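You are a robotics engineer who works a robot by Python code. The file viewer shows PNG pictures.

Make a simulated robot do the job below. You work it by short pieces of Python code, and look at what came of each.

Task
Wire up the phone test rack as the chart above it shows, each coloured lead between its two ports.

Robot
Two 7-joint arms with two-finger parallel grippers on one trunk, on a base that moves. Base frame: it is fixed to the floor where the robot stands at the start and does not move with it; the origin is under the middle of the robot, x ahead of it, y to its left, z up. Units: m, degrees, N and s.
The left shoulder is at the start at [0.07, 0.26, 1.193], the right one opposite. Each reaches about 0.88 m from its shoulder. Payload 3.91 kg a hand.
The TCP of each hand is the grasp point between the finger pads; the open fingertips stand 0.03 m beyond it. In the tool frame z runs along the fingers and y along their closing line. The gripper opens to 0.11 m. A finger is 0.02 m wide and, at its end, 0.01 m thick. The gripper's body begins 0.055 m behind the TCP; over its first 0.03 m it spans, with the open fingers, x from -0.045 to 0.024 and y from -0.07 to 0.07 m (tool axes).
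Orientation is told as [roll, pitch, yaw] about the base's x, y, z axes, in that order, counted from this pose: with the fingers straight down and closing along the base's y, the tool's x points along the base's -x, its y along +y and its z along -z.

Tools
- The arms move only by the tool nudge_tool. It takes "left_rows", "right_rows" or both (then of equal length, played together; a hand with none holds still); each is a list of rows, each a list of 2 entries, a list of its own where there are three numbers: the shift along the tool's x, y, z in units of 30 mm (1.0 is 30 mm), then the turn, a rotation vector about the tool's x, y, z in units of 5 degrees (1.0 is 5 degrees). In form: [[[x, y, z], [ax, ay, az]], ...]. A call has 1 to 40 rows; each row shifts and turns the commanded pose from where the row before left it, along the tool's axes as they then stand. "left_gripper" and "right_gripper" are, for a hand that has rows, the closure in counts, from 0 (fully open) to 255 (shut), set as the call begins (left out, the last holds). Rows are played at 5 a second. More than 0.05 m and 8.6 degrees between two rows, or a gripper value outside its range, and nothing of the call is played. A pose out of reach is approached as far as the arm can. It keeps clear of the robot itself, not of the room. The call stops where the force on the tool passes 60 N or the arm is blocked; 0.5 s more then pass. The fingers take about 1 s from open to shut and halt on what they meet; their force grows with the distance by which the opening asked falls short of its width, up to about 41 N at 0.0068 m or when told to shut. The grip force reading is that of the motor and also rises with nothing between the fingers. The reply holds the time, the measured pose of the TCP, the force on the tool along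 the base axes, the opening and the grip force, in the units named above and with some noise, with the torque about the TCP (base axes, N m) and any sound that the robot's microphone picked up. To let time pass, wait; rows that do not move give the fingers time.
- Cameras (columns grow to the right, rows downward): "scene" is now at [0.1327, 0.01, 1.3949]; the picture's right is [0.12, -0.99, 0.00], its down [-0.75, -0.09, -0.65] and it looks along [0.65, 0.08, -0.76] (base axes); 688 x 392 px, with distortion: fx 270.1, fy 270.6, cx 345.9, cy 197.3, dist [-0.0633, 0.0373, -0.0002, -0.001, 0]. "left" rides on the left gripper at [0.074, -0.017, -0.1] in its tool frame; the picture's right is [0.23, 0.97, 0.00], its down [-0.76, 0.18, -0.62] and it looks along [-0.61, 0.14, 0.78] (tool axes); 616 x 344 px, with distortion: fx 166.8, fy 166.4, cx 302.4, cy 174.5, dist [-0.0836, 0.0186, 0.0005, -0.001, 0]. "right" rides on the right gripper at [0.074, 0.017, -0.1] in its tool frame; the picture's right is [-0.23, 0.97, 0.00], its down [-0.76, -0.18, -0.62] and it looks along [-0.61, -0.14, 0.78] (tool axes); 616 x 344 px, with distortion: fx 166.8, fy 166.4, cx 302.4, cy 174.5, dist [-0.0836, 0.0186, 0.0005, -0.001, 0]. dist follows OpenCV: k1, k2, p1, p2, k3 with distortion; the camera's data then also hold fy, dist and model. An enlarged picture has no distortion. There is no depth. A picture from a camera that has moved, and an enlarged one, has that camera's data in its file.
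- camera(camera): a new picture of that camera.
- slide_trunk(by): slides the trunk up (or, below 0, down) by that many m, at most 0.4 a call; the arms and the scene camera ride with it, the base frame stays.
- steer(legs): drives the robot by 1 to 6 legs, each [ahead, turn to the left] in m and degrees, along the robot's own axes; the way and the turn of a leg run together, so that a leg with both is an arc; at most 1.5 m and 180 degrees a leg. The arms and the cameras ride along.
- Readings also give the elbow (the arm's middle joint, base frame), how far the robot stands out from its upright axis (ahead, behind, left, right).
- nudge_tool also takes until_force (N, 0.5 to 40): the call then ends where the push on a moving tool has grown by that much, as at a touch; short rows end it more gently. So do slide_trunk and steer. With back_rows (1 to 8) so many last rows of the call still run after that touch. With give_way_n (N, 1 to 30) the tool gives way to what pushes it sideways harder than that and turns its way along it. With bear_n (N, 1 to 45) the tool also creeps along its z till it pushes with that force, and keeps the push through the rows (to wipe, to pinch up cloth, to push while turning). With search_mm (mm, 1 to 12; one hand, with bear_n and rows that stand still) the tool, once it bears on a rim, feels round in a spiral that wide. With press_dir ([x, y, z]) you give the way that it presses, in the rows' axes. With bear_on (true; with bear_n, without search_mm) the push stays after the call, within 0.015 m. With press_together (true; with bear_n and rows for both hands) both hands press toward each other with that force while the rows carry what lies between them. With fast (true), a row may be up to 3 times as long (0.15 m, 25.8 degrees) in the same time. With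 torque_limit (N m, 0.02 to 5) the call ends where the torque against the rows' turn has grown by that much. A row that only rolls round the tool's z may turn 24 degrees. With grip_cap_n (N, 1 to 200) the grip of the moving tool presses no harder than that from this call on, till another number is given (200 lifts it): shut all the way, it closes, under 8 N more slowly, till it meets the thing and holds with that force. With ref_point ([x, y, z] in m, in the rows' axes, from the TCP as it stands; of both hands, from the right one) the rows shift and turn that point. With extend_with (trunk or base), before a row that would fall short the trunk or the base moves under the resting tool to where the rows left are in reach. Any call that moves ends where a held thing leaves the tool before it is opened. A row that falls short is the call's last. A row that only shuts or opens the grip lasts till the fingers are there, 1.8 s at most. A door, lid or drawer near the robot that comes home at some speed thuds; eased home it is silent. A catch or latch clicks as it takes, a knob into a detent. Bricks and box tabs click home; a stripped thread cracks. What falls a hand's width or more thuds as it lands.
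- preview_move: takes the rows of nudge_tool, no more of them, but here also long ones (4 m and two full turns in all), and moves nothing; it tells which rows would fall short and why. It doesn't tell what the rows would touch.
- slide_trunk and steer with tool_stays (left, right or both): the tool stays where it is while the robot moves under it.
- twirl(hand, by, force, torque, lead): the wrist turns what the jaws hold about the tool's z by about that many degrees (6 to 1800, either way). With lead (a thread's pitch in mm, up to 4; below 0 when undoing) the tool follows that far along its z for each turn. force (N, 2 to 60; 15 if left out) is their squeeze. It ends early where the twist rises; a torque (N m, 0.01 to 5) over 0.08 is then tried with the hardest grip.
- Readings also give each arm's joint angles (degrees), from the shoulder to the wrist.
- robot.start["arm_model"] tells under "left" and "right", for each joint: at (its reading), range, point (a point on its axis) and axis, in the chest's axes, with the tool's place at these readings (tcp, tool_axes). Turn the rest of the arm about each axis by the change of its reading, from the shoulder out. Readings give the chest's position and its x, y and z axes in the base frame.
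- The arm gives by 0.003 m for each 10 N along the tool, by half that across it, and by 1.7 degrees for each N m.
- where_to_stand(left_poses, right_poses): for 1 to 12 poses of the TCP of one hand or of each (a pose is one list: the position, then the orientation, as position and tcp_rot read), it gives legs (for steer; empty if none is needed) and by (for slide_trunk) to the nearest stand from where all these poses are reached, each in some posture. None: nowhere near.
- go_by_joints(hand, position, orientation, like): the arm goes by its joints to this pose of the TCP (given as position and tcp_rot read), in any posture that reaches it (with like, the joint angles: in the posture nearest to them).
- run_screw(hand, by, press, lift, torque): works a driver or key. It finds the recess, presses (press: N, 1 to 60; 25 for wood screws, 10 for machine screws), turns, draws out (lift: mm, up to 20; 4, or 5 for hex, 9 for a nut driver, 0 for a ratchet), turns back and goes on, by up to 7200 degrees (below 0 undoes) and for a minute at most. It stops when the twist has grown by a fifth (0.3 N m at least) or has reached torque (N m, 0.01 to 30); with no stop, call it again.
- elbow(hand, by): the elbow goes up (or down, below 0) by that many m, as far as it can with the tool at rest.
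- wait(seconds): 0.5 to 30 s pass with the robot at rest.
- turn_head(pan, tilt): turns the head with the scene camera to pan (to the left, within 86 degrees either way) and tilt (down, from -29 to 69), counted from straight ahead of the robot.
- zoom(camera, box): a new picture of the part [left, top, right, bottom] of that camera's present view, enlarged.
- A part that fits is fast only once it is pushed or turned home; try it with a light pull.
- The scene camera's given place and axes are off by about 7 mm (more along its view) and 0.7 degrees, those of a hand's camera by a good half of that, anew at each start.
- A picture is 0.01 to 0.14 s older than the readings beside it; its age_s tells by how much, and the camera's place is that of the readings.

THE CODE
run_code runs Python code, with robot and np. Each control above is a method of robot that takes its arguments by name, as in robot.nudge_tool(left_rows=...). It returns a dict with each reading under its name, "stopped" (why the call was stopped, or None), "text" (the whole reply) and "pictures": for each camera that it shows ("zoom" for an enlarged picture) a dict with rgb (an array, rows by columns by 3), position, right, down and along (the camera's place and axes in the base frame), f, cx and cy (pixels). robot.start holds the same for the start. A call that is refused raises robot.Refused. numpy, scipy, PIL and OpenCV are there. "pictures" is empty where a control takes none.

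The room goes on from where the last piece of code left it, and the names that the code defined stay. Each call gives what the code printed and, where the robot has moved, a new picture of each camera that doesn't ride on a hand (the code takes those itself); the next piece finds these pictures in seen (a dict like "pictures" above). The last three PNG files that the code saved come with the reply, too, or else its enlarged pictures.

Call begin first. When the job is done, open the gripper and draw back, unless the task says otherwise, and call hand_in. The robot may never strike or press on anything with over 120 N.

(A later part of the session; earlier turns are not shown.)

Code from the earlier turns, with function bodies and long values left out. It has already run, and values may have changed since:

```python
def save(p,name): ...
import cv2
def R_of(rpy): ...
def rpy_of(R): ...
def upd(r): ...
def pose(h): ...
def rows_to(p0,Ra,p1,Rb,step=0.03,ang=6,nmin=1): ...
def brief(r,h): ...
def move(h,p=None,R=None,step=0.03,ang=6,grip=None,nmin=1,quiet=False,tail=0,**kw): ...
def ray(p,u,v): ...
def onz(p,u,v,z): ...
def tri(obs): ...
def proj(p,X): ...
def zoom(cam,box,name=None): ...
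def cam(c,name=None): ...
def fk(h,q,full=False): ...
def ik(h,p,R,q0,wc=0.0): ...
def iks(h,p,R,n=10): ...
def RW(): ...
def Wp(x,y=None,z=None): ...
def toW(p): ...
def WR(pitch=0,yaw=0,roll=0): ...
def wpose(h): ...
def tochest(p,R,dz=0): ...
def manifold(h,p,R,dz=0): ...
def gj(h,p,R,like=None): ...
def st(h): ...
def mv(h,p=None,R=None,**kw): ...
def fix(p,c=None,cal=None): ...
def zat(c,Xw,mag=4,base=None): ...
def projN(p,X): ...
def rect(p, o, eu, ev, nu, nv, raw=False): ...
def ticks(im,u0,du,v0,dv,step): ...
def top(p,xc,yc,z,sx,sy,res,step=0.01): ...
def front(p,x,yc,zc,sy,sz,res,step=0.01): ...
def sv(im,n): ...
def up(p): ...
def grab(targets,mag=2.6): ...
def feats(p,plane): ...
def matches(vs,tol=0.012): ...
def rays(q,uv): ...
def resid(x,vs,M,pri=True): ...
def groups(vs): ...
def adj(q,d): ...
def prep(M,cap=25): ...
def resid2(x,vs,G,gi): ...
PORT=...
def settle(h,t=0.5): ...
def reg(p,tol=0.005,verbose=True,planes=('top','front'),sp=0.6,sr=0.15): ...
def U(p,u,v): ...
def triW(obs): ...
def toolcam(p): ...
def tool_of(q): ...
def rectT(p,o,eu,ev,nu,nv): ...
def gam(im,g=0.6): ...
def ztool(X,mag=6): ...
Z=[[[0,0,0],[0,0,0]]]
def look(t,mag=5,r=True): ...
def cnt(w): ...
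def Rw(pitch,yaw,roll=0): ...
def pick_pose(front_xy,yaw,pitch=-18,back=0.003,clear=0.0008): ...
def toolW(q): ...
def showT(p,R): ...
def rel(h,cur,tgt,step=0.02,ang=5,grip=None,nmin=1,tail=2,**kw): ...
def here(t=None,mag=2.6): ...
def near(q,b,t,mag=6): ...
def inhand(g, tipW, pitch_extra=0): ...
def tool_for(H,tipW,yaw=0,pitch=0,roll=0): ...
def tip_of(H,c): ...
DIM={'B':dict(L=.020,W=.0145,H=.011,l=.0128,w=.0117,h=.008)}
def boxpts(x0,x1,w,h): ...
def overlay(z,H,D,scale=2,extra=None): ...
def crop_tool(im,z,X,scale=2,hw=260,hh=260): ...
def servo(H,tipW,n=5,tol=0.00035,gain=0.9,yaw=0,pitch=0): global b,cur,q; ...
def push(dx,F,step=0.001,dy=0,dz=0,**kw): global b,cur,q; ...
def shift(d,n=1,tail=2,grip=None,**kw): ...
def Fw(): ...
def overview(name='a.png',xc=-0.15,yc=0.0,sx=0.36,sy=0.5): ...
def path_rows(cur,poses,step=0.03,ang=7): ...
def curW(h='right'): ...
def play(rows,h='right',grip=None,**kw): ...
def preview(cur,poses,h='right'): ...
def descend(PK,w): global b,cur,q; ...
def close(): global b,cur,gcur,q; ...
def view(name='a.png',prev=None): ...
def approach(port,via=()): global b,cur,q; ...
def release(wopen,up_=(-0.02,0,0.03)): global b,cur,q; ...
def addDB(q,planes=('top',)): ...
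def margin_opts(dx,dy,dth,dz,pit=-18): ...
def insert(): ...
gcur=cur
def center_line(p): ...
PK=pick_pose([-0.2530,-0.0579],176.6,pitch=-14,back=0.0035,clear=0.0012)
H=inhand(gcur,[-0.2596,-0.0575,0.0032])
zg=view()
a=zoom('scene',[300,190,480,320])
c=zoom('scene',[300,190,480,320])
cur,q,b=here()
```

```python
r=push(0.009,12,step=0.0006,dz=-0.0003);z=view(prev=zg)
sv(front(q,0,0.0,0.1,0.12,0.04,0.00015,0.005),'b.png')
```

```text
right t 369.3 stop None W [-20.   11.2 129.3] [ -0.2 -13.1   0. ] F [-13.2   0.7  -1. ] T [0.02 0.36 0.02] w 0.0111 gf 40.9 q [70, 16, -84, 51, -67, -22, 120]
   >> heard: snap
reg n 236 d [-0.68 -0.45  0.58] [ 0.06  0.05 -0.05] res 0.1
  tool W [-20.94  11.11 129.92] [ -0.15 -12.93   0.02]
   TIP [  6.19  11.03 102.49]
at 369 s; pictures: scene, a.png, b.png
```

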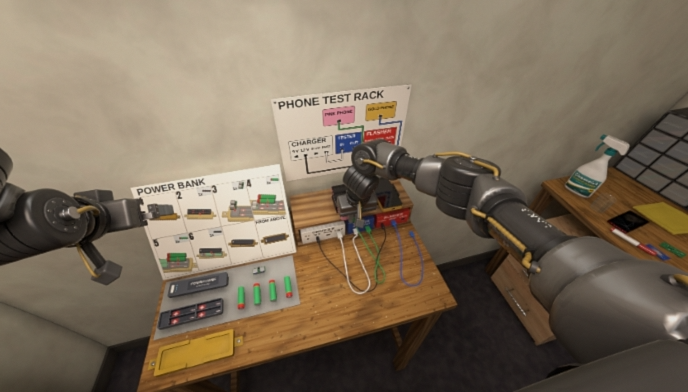

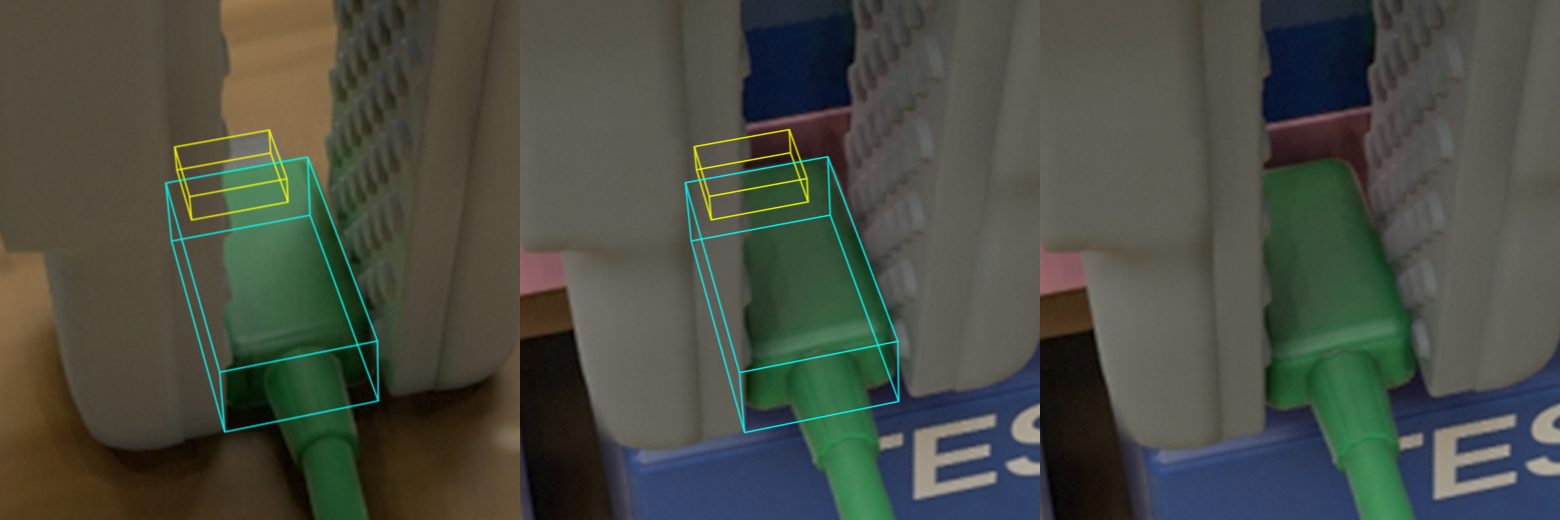

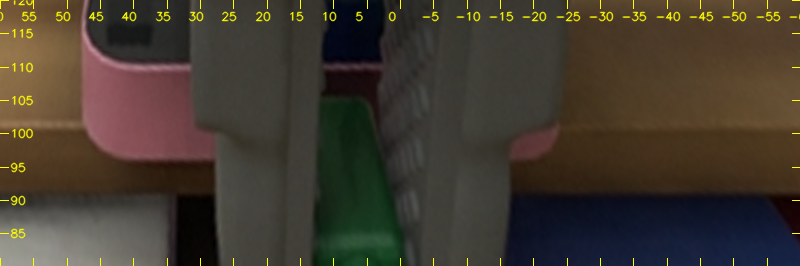

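```python
release(0.023)
poses=[([-0.06,-0.06,0.175],Rw(-10,0)),([-0.04,-0.185,0.17],Rw(0,0))]
r=play(path_rows(curW(),poses,step=0.02)+Z*3,grip=cnt(0.06))
v1=look([-0.05,-0.197,0.004],6)
r=mv('right',[-0.07,-0.195,0.07],WR(-15),tail=3,step=0.02)
v2=look([-0.05,-0.197,0.004],6)
sv(np.hstack([top(v,-0.05,-0.198,0.0062,0.055,0.05,0.0001,0.005) for v in(v1,v2)]),'b.png');sv(up(v2['wide']),'a.png')
```

```text
right t 370.4 stop None W [-20.1  11.3 129.2] [ -0.2 -13.4   0. ] F [-5.3  0.6 -1.5] T [0.   0.22 0.02] w 0.0111 gf 40.4 q [70, 17, -83, 53, -67, -23, 120]
right t 371.5 stop None W [-20.3  11.3 129.1] [ -0.2 -13.7  -0.2] F [-2.2 -0.4 -2.4] T [-0.02  0.07  0.01] w 0.0111 gf 41.0 q [70, 17, -86, 54, -66, -22, 122]
right t 372.6 stop None W [-20.3  11.3 129.1] [ -0.1 -13.7  -0.2] F [-0.8 -0.6 -2.1] T [-0.01  0.06  0.  ] w 0.0111 gf 41.1 q [70, 17, -86, 54, -66, -22, 122]
right t 373.8 stop None W [-20.3  11.3 129. ] [ -0.2 -13.7  -0.2] F [ 1.9  0.1 -3. ] T [-0.02  0.03 -0.01] w 0.0111 gf 41.2 q [70, 17, -86, 55, -66, -22, 122]
reg n 221 d [-0.14  0.21 -0.16] [ 0.06  0.07 -0.01] res 0.1
  tool W [-21.34  11.24 129.67] [ -0.13 -13.72  -0.22]
   TIP after pull [  6.16  11.06 102.6 ]
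right t 375.1 stop None W [-23.1  10.9 131.1] [ -0.1 -13.9  -0.2] F [ 0.2  0.2 -0.3] T [-0.03 -0.    0.01] w 0.0233 gf 0.1 q [70, 17, -85, 55, -66, -22, 123]
right t 375.9 stop None W [-27.4  11.6 142.1] [ -0.1 -14.   -0.2] F [-0.2 -0.2 -0.8] T [ 0.    0.02 -0.02] w 0.0233 gf 0.0 q [71, 18, -84, 59, -68, -23, 125]
right t 376.9 stop None W [-45.3  10.1 171.8] [ -0.2 -14.   -0.1] F [-1.   1.1  0.5] T [ 0.04 -0.01  0.01] w 0.0233 gf 0.1 q [72, 22, -82, 68, -74, -26, 132]
right t 379.8 stop None W [ -42.4 -184.1  170. ] [ 0.1  0.  -0.1] F [-0.  -0.5 -0.5] T [0.   0.   0.04] w 0.0601 gf 0.0 q [79, 27, -99, 38, -74, 5, 103]
reg n 81 d [-0.32  0.04  0.1 ] [ 0.01  0.09 -0.08] res 0.12
right t 381.7 stop None W [ -68.8 -195.6   70.6] [ -0.1 -15.   -0.1] F [0.5 0.5 0.1] T [-0.    0.01  0.01] w 0.0601 gf 0.0 q [67, 41, -97, 64, -49, -12, 112]
reg n 113 d [-0.51 -0.83  0.54] [ 0.   -0.02 -0.18] res 0.11
at 382 s; pictures: scene, b.png, a.png
```

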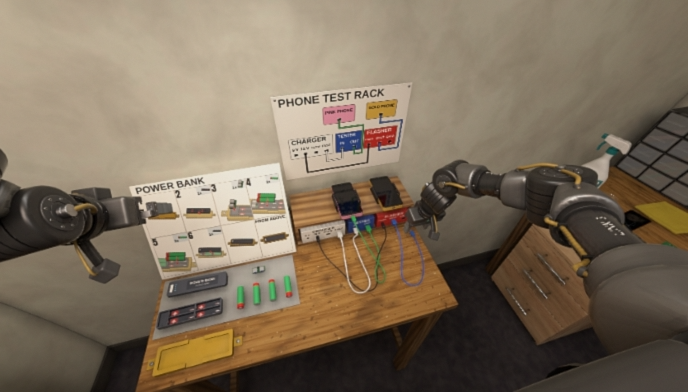

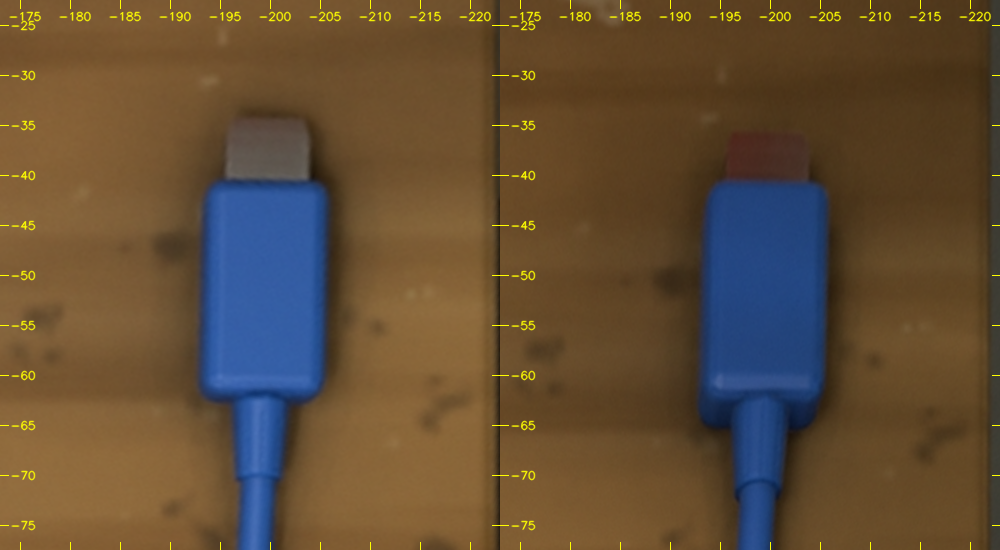

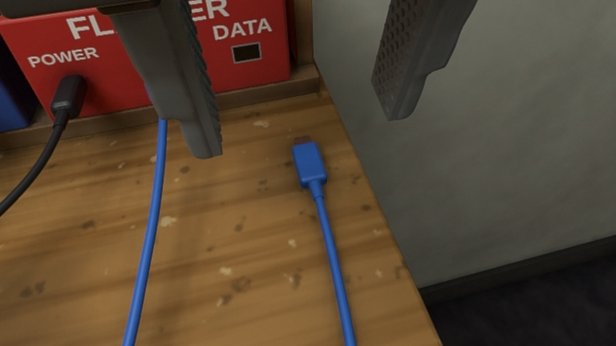

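```python
addDB(v2['wide'])
PK=pick_pose([-0.0406,-0.1997],-1.5,pitch=-15,back=0.0035,clear=0.0012);showT(*PK)
cur=toolW(v2)
descend(PK,0.023)
close()
D=DIM['C'];H=inhand(gcur,[-0.0340,-0.1999,0.0032]);print(H);zg=view()
approach('GOLD',[(cur[0]+[-0.005,0,0.05],cur[1]),([-0.068,-0.18,0.128],Rw(-15,0)),([-0.062,-0.134,0.13],Rw(-15,0))])
servo(H,np.array(PORT['GOLD'])+[-0.0045,0.0001,-0.0003],tol=0.0004)
z=view('a.png',zg);sv(up(q),'b.png')
```

```text
tool W [ -61.28 -199.16   29.93] [  0.  -15.   -1.5]
right t 383.4 stop None W [ -60.4 -198.6   42.8] [  0.1 -14.9  -1.1] F [-0.2  0.7 -0.4] T [ 0.01 -0.02  0.04] w 0.0232 gf 0.0 q [65, 37, -97, 55, -46, -9, 109]
reg n 67 d [-0.8   0.25 -0.3 ] [ 0.05  0.07 -0.09] res 0.15
  tool W [ -60.65 -198.49   42.75] [  0.09 -14.78  -1.18]
right t 385.2 stop None W [ -61.6 -198.1   31.6] [ -0.2 -15.4  -1.6] F [ 0.1 -0.7 -0.5] T [-0.01 -0.03  0.  ] w 0.0232 gf 0.1 q [64, 36, -97, 53, -44, -9, 108]
reg n 54 d [-0.09  0.45 -0.33] [ 0.11 -0.01 -0.01] res 0.11
  tool W [ -60.99 -198.78   32.23] [  0.01 -15.24  -1.62]
right t 386.3 stop None W [ -61.9 -198.9   29.4] [ -0.2 -15.4  -1.6] F [-0.6  0.3 -0.2] T [-0.03 -0.01  0.01] w 0.0232 gf 0.0 q [63, 36, -97, 53, -44, -9, 108]
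reg n 56 d [ 0.19 -0.27  0.05] [ 0.02 -0.07 -0.11] res 0.13
  tool W [ -61.66 -198.43   29.81] [ -0.08 -15.28  -1.62]
   err [-0.39  0.72 -0.12] corner z 1.07
right t 388.1 stop None W [ -61.5 -199.    29.3] [ -0.  -14.7  -1.6] F [ 0.3  0.1 -0.2] T [-0.01 -0.03 -0.04] w 0.0114 gf 40.6 q [63, 36, -97, 52, -45, -8, 108]
reg n 45 d [-0.51  1.16  0.01] [ 0.16 -0.    0.02] res 0.15
  tool W [ -61.09 -198.54   29.52] [  0.19 -14.77  -1.61]
(array([-0.0195,  0.    ,  0.0324]), array([[-0.967 ,  0.    , -0.2549],
       [-0.    ,  1.    ,  0.    ],
       [ 0.2549, -0.    , -0.967 ]]))
right t 391.4 stop None W [ -49.1 -134.1  128.5] [ -0.1 -15.2   0.3] F [ 0.  -0.4  0. ] T [-0.04 -0.    0.03] w 0.0113 gf 41.0 q [73, 37, -95, 69, -58, -15, 120]
reg n 162 d [0.15 0.02 0.46] [ 0.   -0.06 -0.  ] res 0.09
  tool W [ -48.02 -134.08  128.88] [ -0.07 -15.2    0.27]
   TIP [ -20.71 -133.99  102.77]
right t 392.6 stop None W [ -31.2 -132.7  127.4] [  0.1 -14.7  -0.2] F [ 0.1 -0.4  0. ] T [-0.01  0.03  0.01] w 0.0113 gf 41.0 q [74, 34, -95, 62, -58, -12, 117]
reg n 180 d [ 0.55  0.73 -0.62] [0.12 0.   0.01] res 0.08
  tool W [ -30.29 -133.59  128.43] [  0.16 -14.56  -0.24]
   TIP err [ 1.23  0.39 -0.48]
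right t 393.3 stop None W [ -31.2 -134.2  127.7] [  0.1 -14.7  -0.2] F [0.4 0.7 1.1] T [ 0.01 -0.01 -0.04] w 0.0113 gf 41.0 q [74, 34, -95, 63, -58, -13, 117]
reg n 176 d [ 0.   -0.95 -0.16] [-0.11  0.02 -0.1 ] res 0.1
  tool W [ -31.65 -134.39  129.39] [  0.03 -14.65  -0.33]
   TIP err [-0.09 -0.52  0.52]
right t 394.0 stop None W [ -31.8 -133.9  127.4] [  0.1 -14.7  -0.2] F [-0.1  0.3  0.3] T [ 0.05  0.03 -0.04] w 0.0113 gf 41.0 q [74, 34, -95, 63, -58, -13, 117]
reg n 169 d [-0.16 -0.21  0.11] [-0.03  0.02 -0.16] res 0.09
  tool W [ -32.22 -134.34  129.06] [  0.14 -14.6   -0.25]
   TIP err [-0.68 -0.38  0.17]
at 394 s; pictures: scene, a.png, b.png
```

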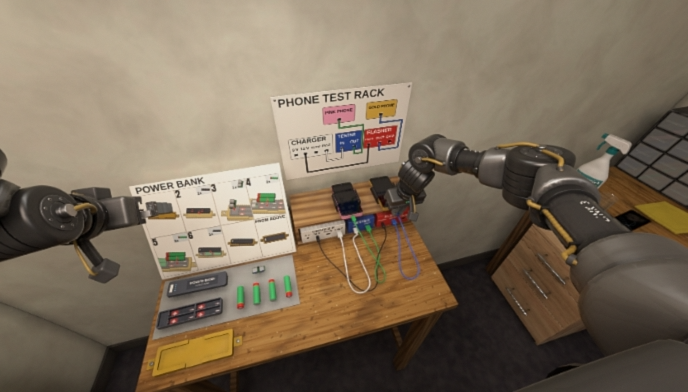

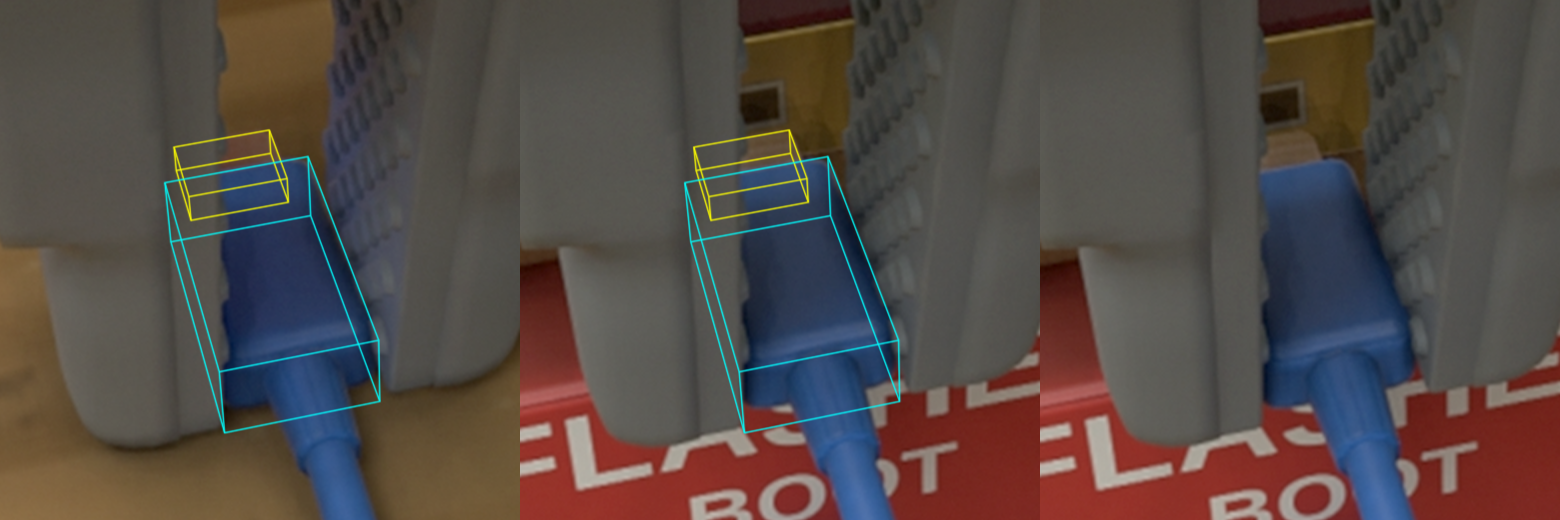

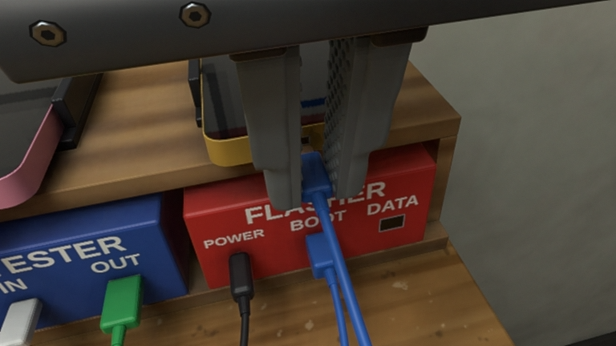

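```python
r=push(0.010,8,step=0.0005,dy=0.0003,dz=-0.0002)
if tip_of(H,cur)[0]>0.001:
    r=push(0.0095,14,step=0.0006)
z=view(prev=zg)
```

```text
right t 399.0 stop stopped in row 21 (right hand): the force on the tool changed by as much as was asked; the commanded pose now lies on the row's line, as far along as the tool got W [ -25.1 -134.7  129.4] [  0.1 -14.4  -0.1] F [-2.9  0.2 -0.9] T [0.03 0.11 0.02] w 0.0113 gf 41.1 q [74, 33, -95, 60, -59, -11, 116]
   >> stopped in row 21 (right hand): the force on the tool changed by as much as was asked; the commanded pose now lies on the row's line, as far along as the tool got
reg n 163 d [-0.3  -0.08 -0.31] [-0.06  0.07  0.01] res 0.09
  tool W [ -25.38 -134.36  129.29] [  0.03 -14.2   -0.17]
   TIP [   1.47 -134.42  102.71]
right t 402.4 stop None W [ -20.6 -134.7  128.4] [  0.3 -13.8  -0.1] F [-12.9   1.8  -3.1] T [0.07 0.37 0.03] w 0.0113 gf 40.7 q [74, 31, -95, 56, -59, -10, 114]
   >> heard: snap
reg n 154 d [-0.47 -0.57 -0.15] [-0.08  0.05 -0.01] res 0.09
  tool W [ -20.51 -134.08  129.54] [  0.22 -13.57  -0.04]
   TIP [   6.04 -133.98  102.67]
at 402 s; pictures: scene, a.png
```

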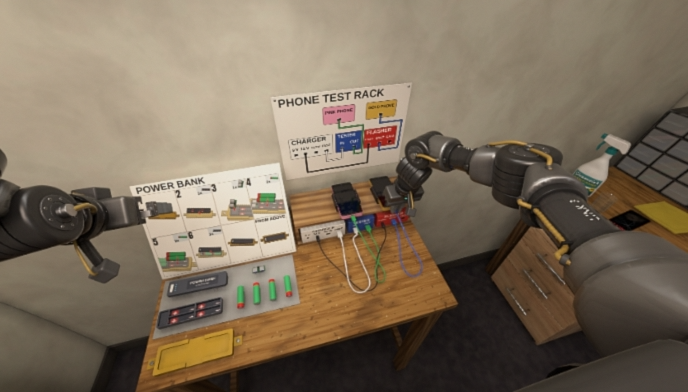

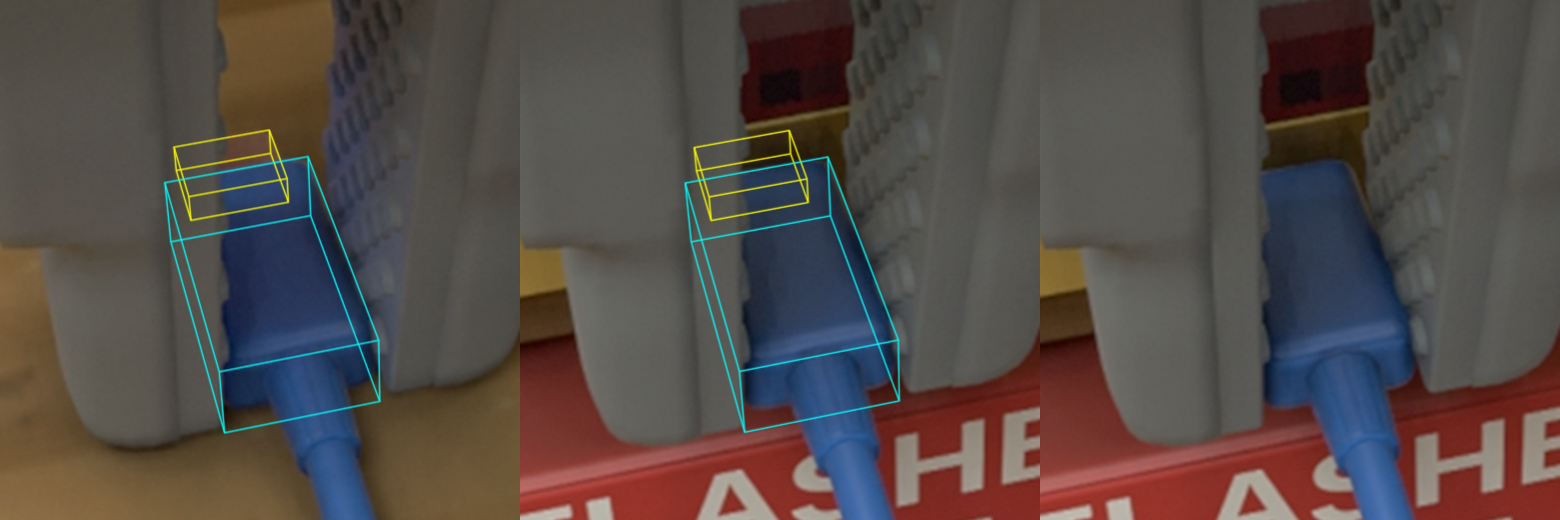

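```python
release(0.023)
r=play(path_rows(curW(),[([-0.04,-0.11,0.20],Rw(-5,0))],step=0.02)+Z*3,grip=0)
ims=[]
def insp(names):
    b=cam('right');q=reg(zat('right',[0,np.mean([PORT[n][1] for n in names]),0.03],2.6,b))
    for n in names:
        z=near(q,b,np.array(PORT[n])+[-0.012,0,0],6)
        im=top(z,-0.012,PORT[n][1],PORT[n][2]+0.002,0.05,0.04,0.000125,0.01)
        im=gam(im,0.75);cv2.putText(im,n,(220,380),0,0.7,(255,255,255),2);ims.append(im)
insp(['GOLD','BOOT','POWER'])
r=play(path_rows(curW(),[([-0.04,-0.02,0.20],Rw(-5,0))],step=0.02)+Z*3)
insp(['OUT','IN','PINK'])
r=play(path_rows(curW(),[([-0.055,0.08,0.19],Rw(-7,0))],step=0.02)+Z*3)
insp(['FAST','12V'])
sv(np.vstack([np.hstack(ims[:4]),np.hstack(ims[4:])]),'a.png')
```

```text
right t 403.5 stop None W [ -20.8 -134.7  128.3] [  0.3 -14.1  -0.1] F [-5.9  1.7 -2.5] T [0.06 0.22 0.03] w 0.0113 gf 41.1 q [74, 32, -94, 57, -59, -10, 114]
right t 404.6 stop None W [ -21.  -134.7  128.2] [  0.3 -14.4  -0.2] F [-3.   1.5 -2.7] T [0.04 0.13 0.03] w 0.0113 gf 40.9 q [74, 32, -94, 58, -58, -11, 115]
right t 405.7 stop None W [ -21.  -134.7  128.1] [  0.3 -14.6  -0.2] F [ 1.6  2.5 -5.5] T [0.02 0.05 0.05] w 0.0113 gf 41.2 q [74, 32, -94, 59, -58, -11, 115]
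reg n 165 d [-0.76 -0.14  0.65] [-0.01  0.06 -0.06] res 0.09
  tool W [ -21.07 -134.16  129.13] [  0.32 -14.53  -0.11]
   TIP after pull [   5.93 -134.03  102.7 ]
right t 407.9 stop None W [ -21.2 -134.   129.5] [  0.2 -14.7  -0.2] F [-0.4 -0.5 -0.7] T [-0.    0.01 -0.01] w 0.0231 gf 0.1 q [74, 32, -94, 59, -58, -11, 115]
right t 408.7 stop None W [ -26.6 -135.5  142.5] [  0.2 -14.8  -0.1] F [ 0.5 -0.4 -0.1] T [ 0.03  0.03 -0.01] w 0.0231 gf 0.0 q [75, 34, -93, 62, -60, -12, 117]
right t 409.8 stop None W [ -45.7 -133.6  171.6] [  0.3 -14.6  -0.1] F [-0.2 -0.4  0.1] T [-0.01  0.03 -0.01] w 0.0231 gf 0.0 q [76, 38, -92, 72, -64, -15, 121]
right t 411.1 stop None W [ -40.6 -109.4  200.6] [-0.2 -4.9 -0.2] F [ 0.2 -0.7  0.1] T [ 0.02 -0.    0.04] w 0.1101 gf 0.0 q [81, 29, -92, 58, -75, -6, 120]
reg n 107 d [-0.59 -0.36 -0.17] [-0.09  0.12  0.03] res 0.13
right t 413.1 stop None W [-39.4 -20.  201.1] [-0.2 -5.  -0.1] F [ 0.7  0.7 -0.6] T [ 0.03  0.01 -0.02] w 0.1101 gf 0.1 q [82, 20, -95, 59, -76, -6, 129]
reg n 138 d [-0.67 -1.2  -0.29] [-0.1   0.14 -0.15] res 0.12
right t 414.9 stop None W [-55.7  77.9 187.6] [ 0.3 -7.3  0.3] F [ 0.9 -0.   0.1] T [-0.01 -0.    0.01] w 0.1101 gf 0.1 q [80, 11, -94, 61, -75, -11, 140]
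reg n 150 d [-0.39 -0.31  0.57] [-0.1   0.03 -0.08] res 0.11
at 415 s; pictures: scene, a.png
```

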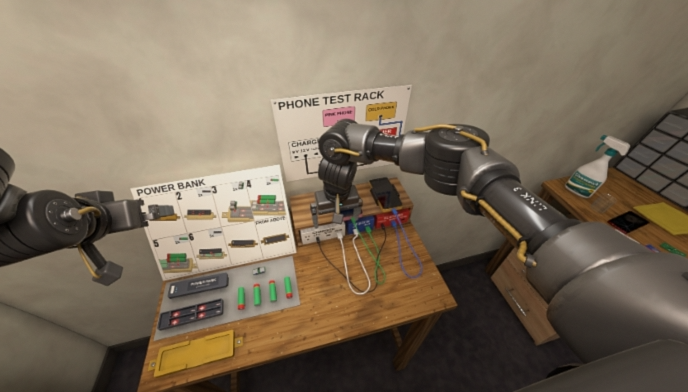

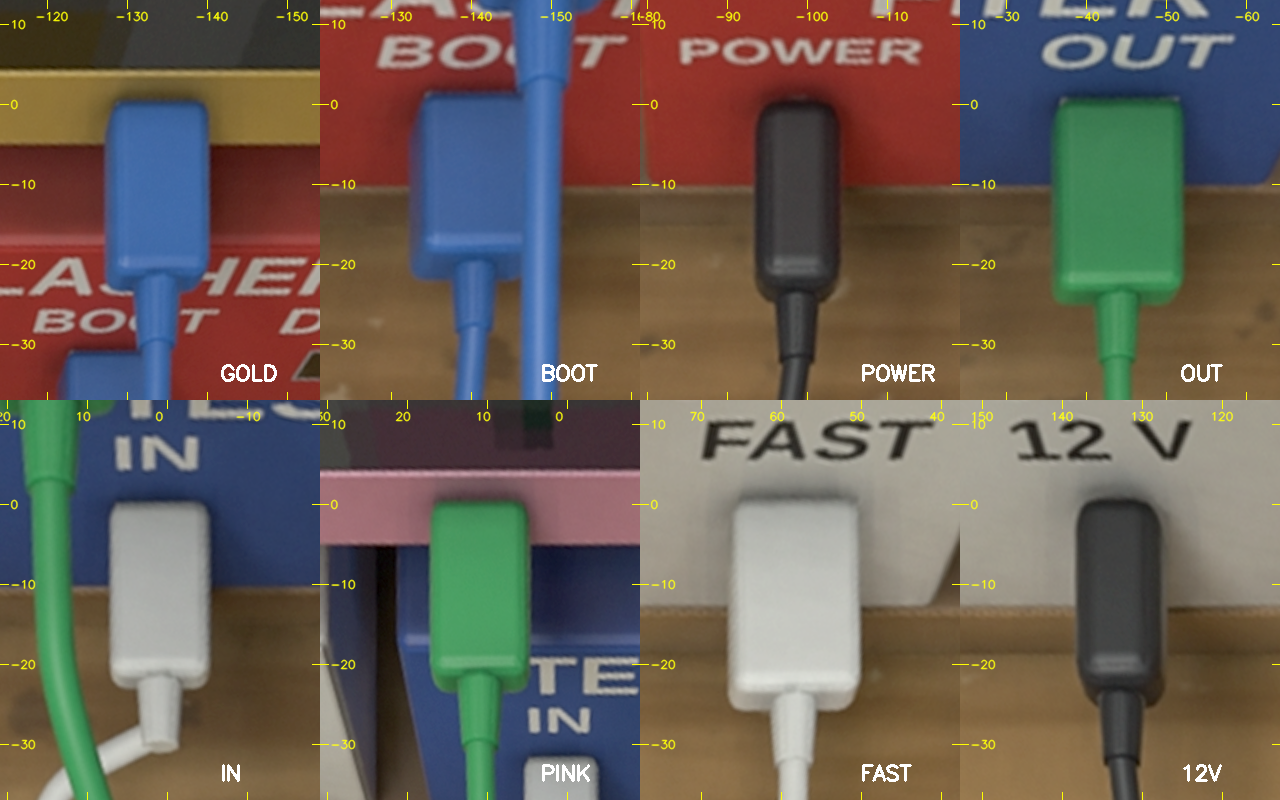

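```python
poses=[([-0.10,-0.05,0.22],Rw(-15,10)),([-0.17,-0.25,0.25],Rw(-20,10))]
preview(curW(),poses)
r=play(path_rows(curW(),poses,step=0.03)+Z*2,grip=0)
upd(robot.wait(seconds=5));st('right');st('left')
zoom('scene',[262,78,422,180],'a.png');zoom('scene',[285,175,455,305],'b.png');zoom('scene',[135,240,335,385],'c.png')
```

```text
every row is in reach
right t 418.4 stop None W [-169.  -248.4  252.1] [  0.  -19.7  10. ] F [0.1 0.1 0.5] T [ 0.02  0.01 -0.01] w 0.1101 gf 0.0 q [82, 69, -93, 105, -63, -14, 113]
right t 423.4 stop None W [-169.3 -248.6  251.7] [  0.  -19.7  10. ] F [ 0.1  0.4 -0.2] T [0.02 0.01 0.  ] w 0.1101 gf 0.0 q [82, 69, -93, 105, -63, -14, 113]
left t 423.4 stop None W [-139.9  492.   399.2] [ -0.  -45.    0.6] F [ 0.4 -0.1 -0.6] T [0.01 0.05 0.01] w 0.1101 gf 0.1 q [104, 46, -100, 130, -78, -37, 172]
at 423 s; pictures: scene, a.png, b.png, c.png
```

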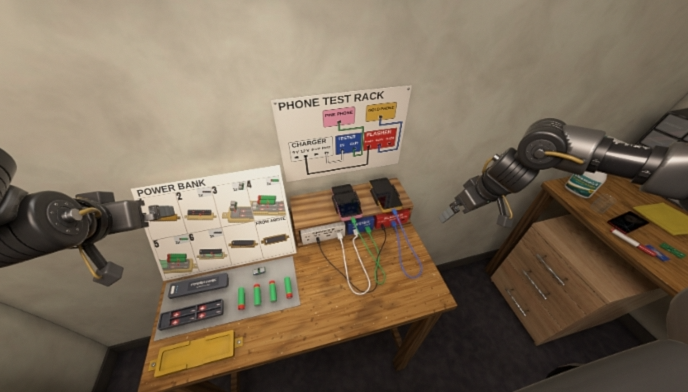

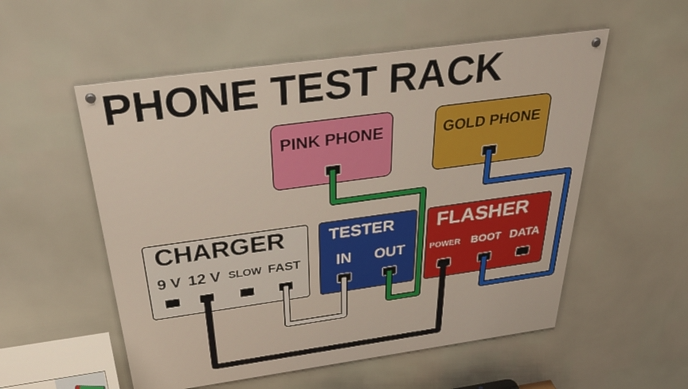

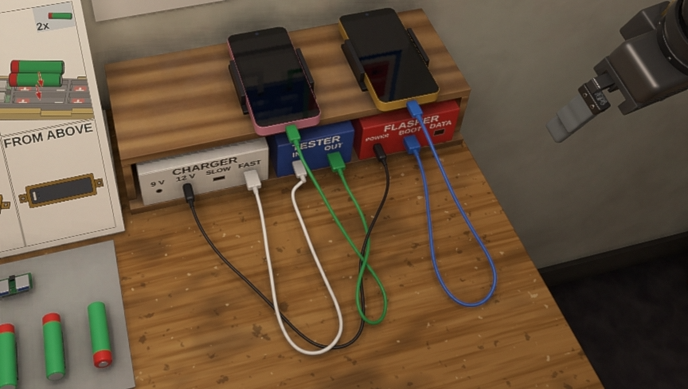

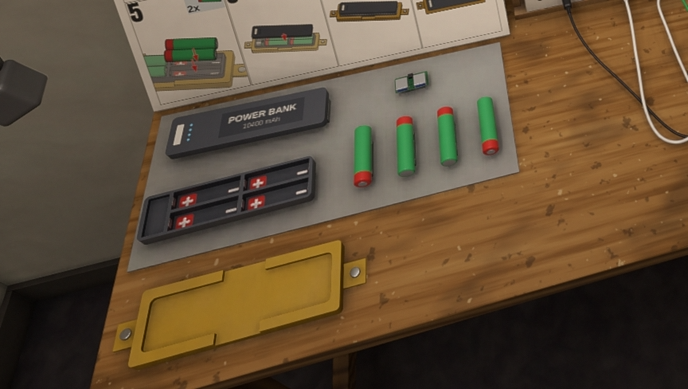

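Request:
hand_in()

```text
Handed in.
```

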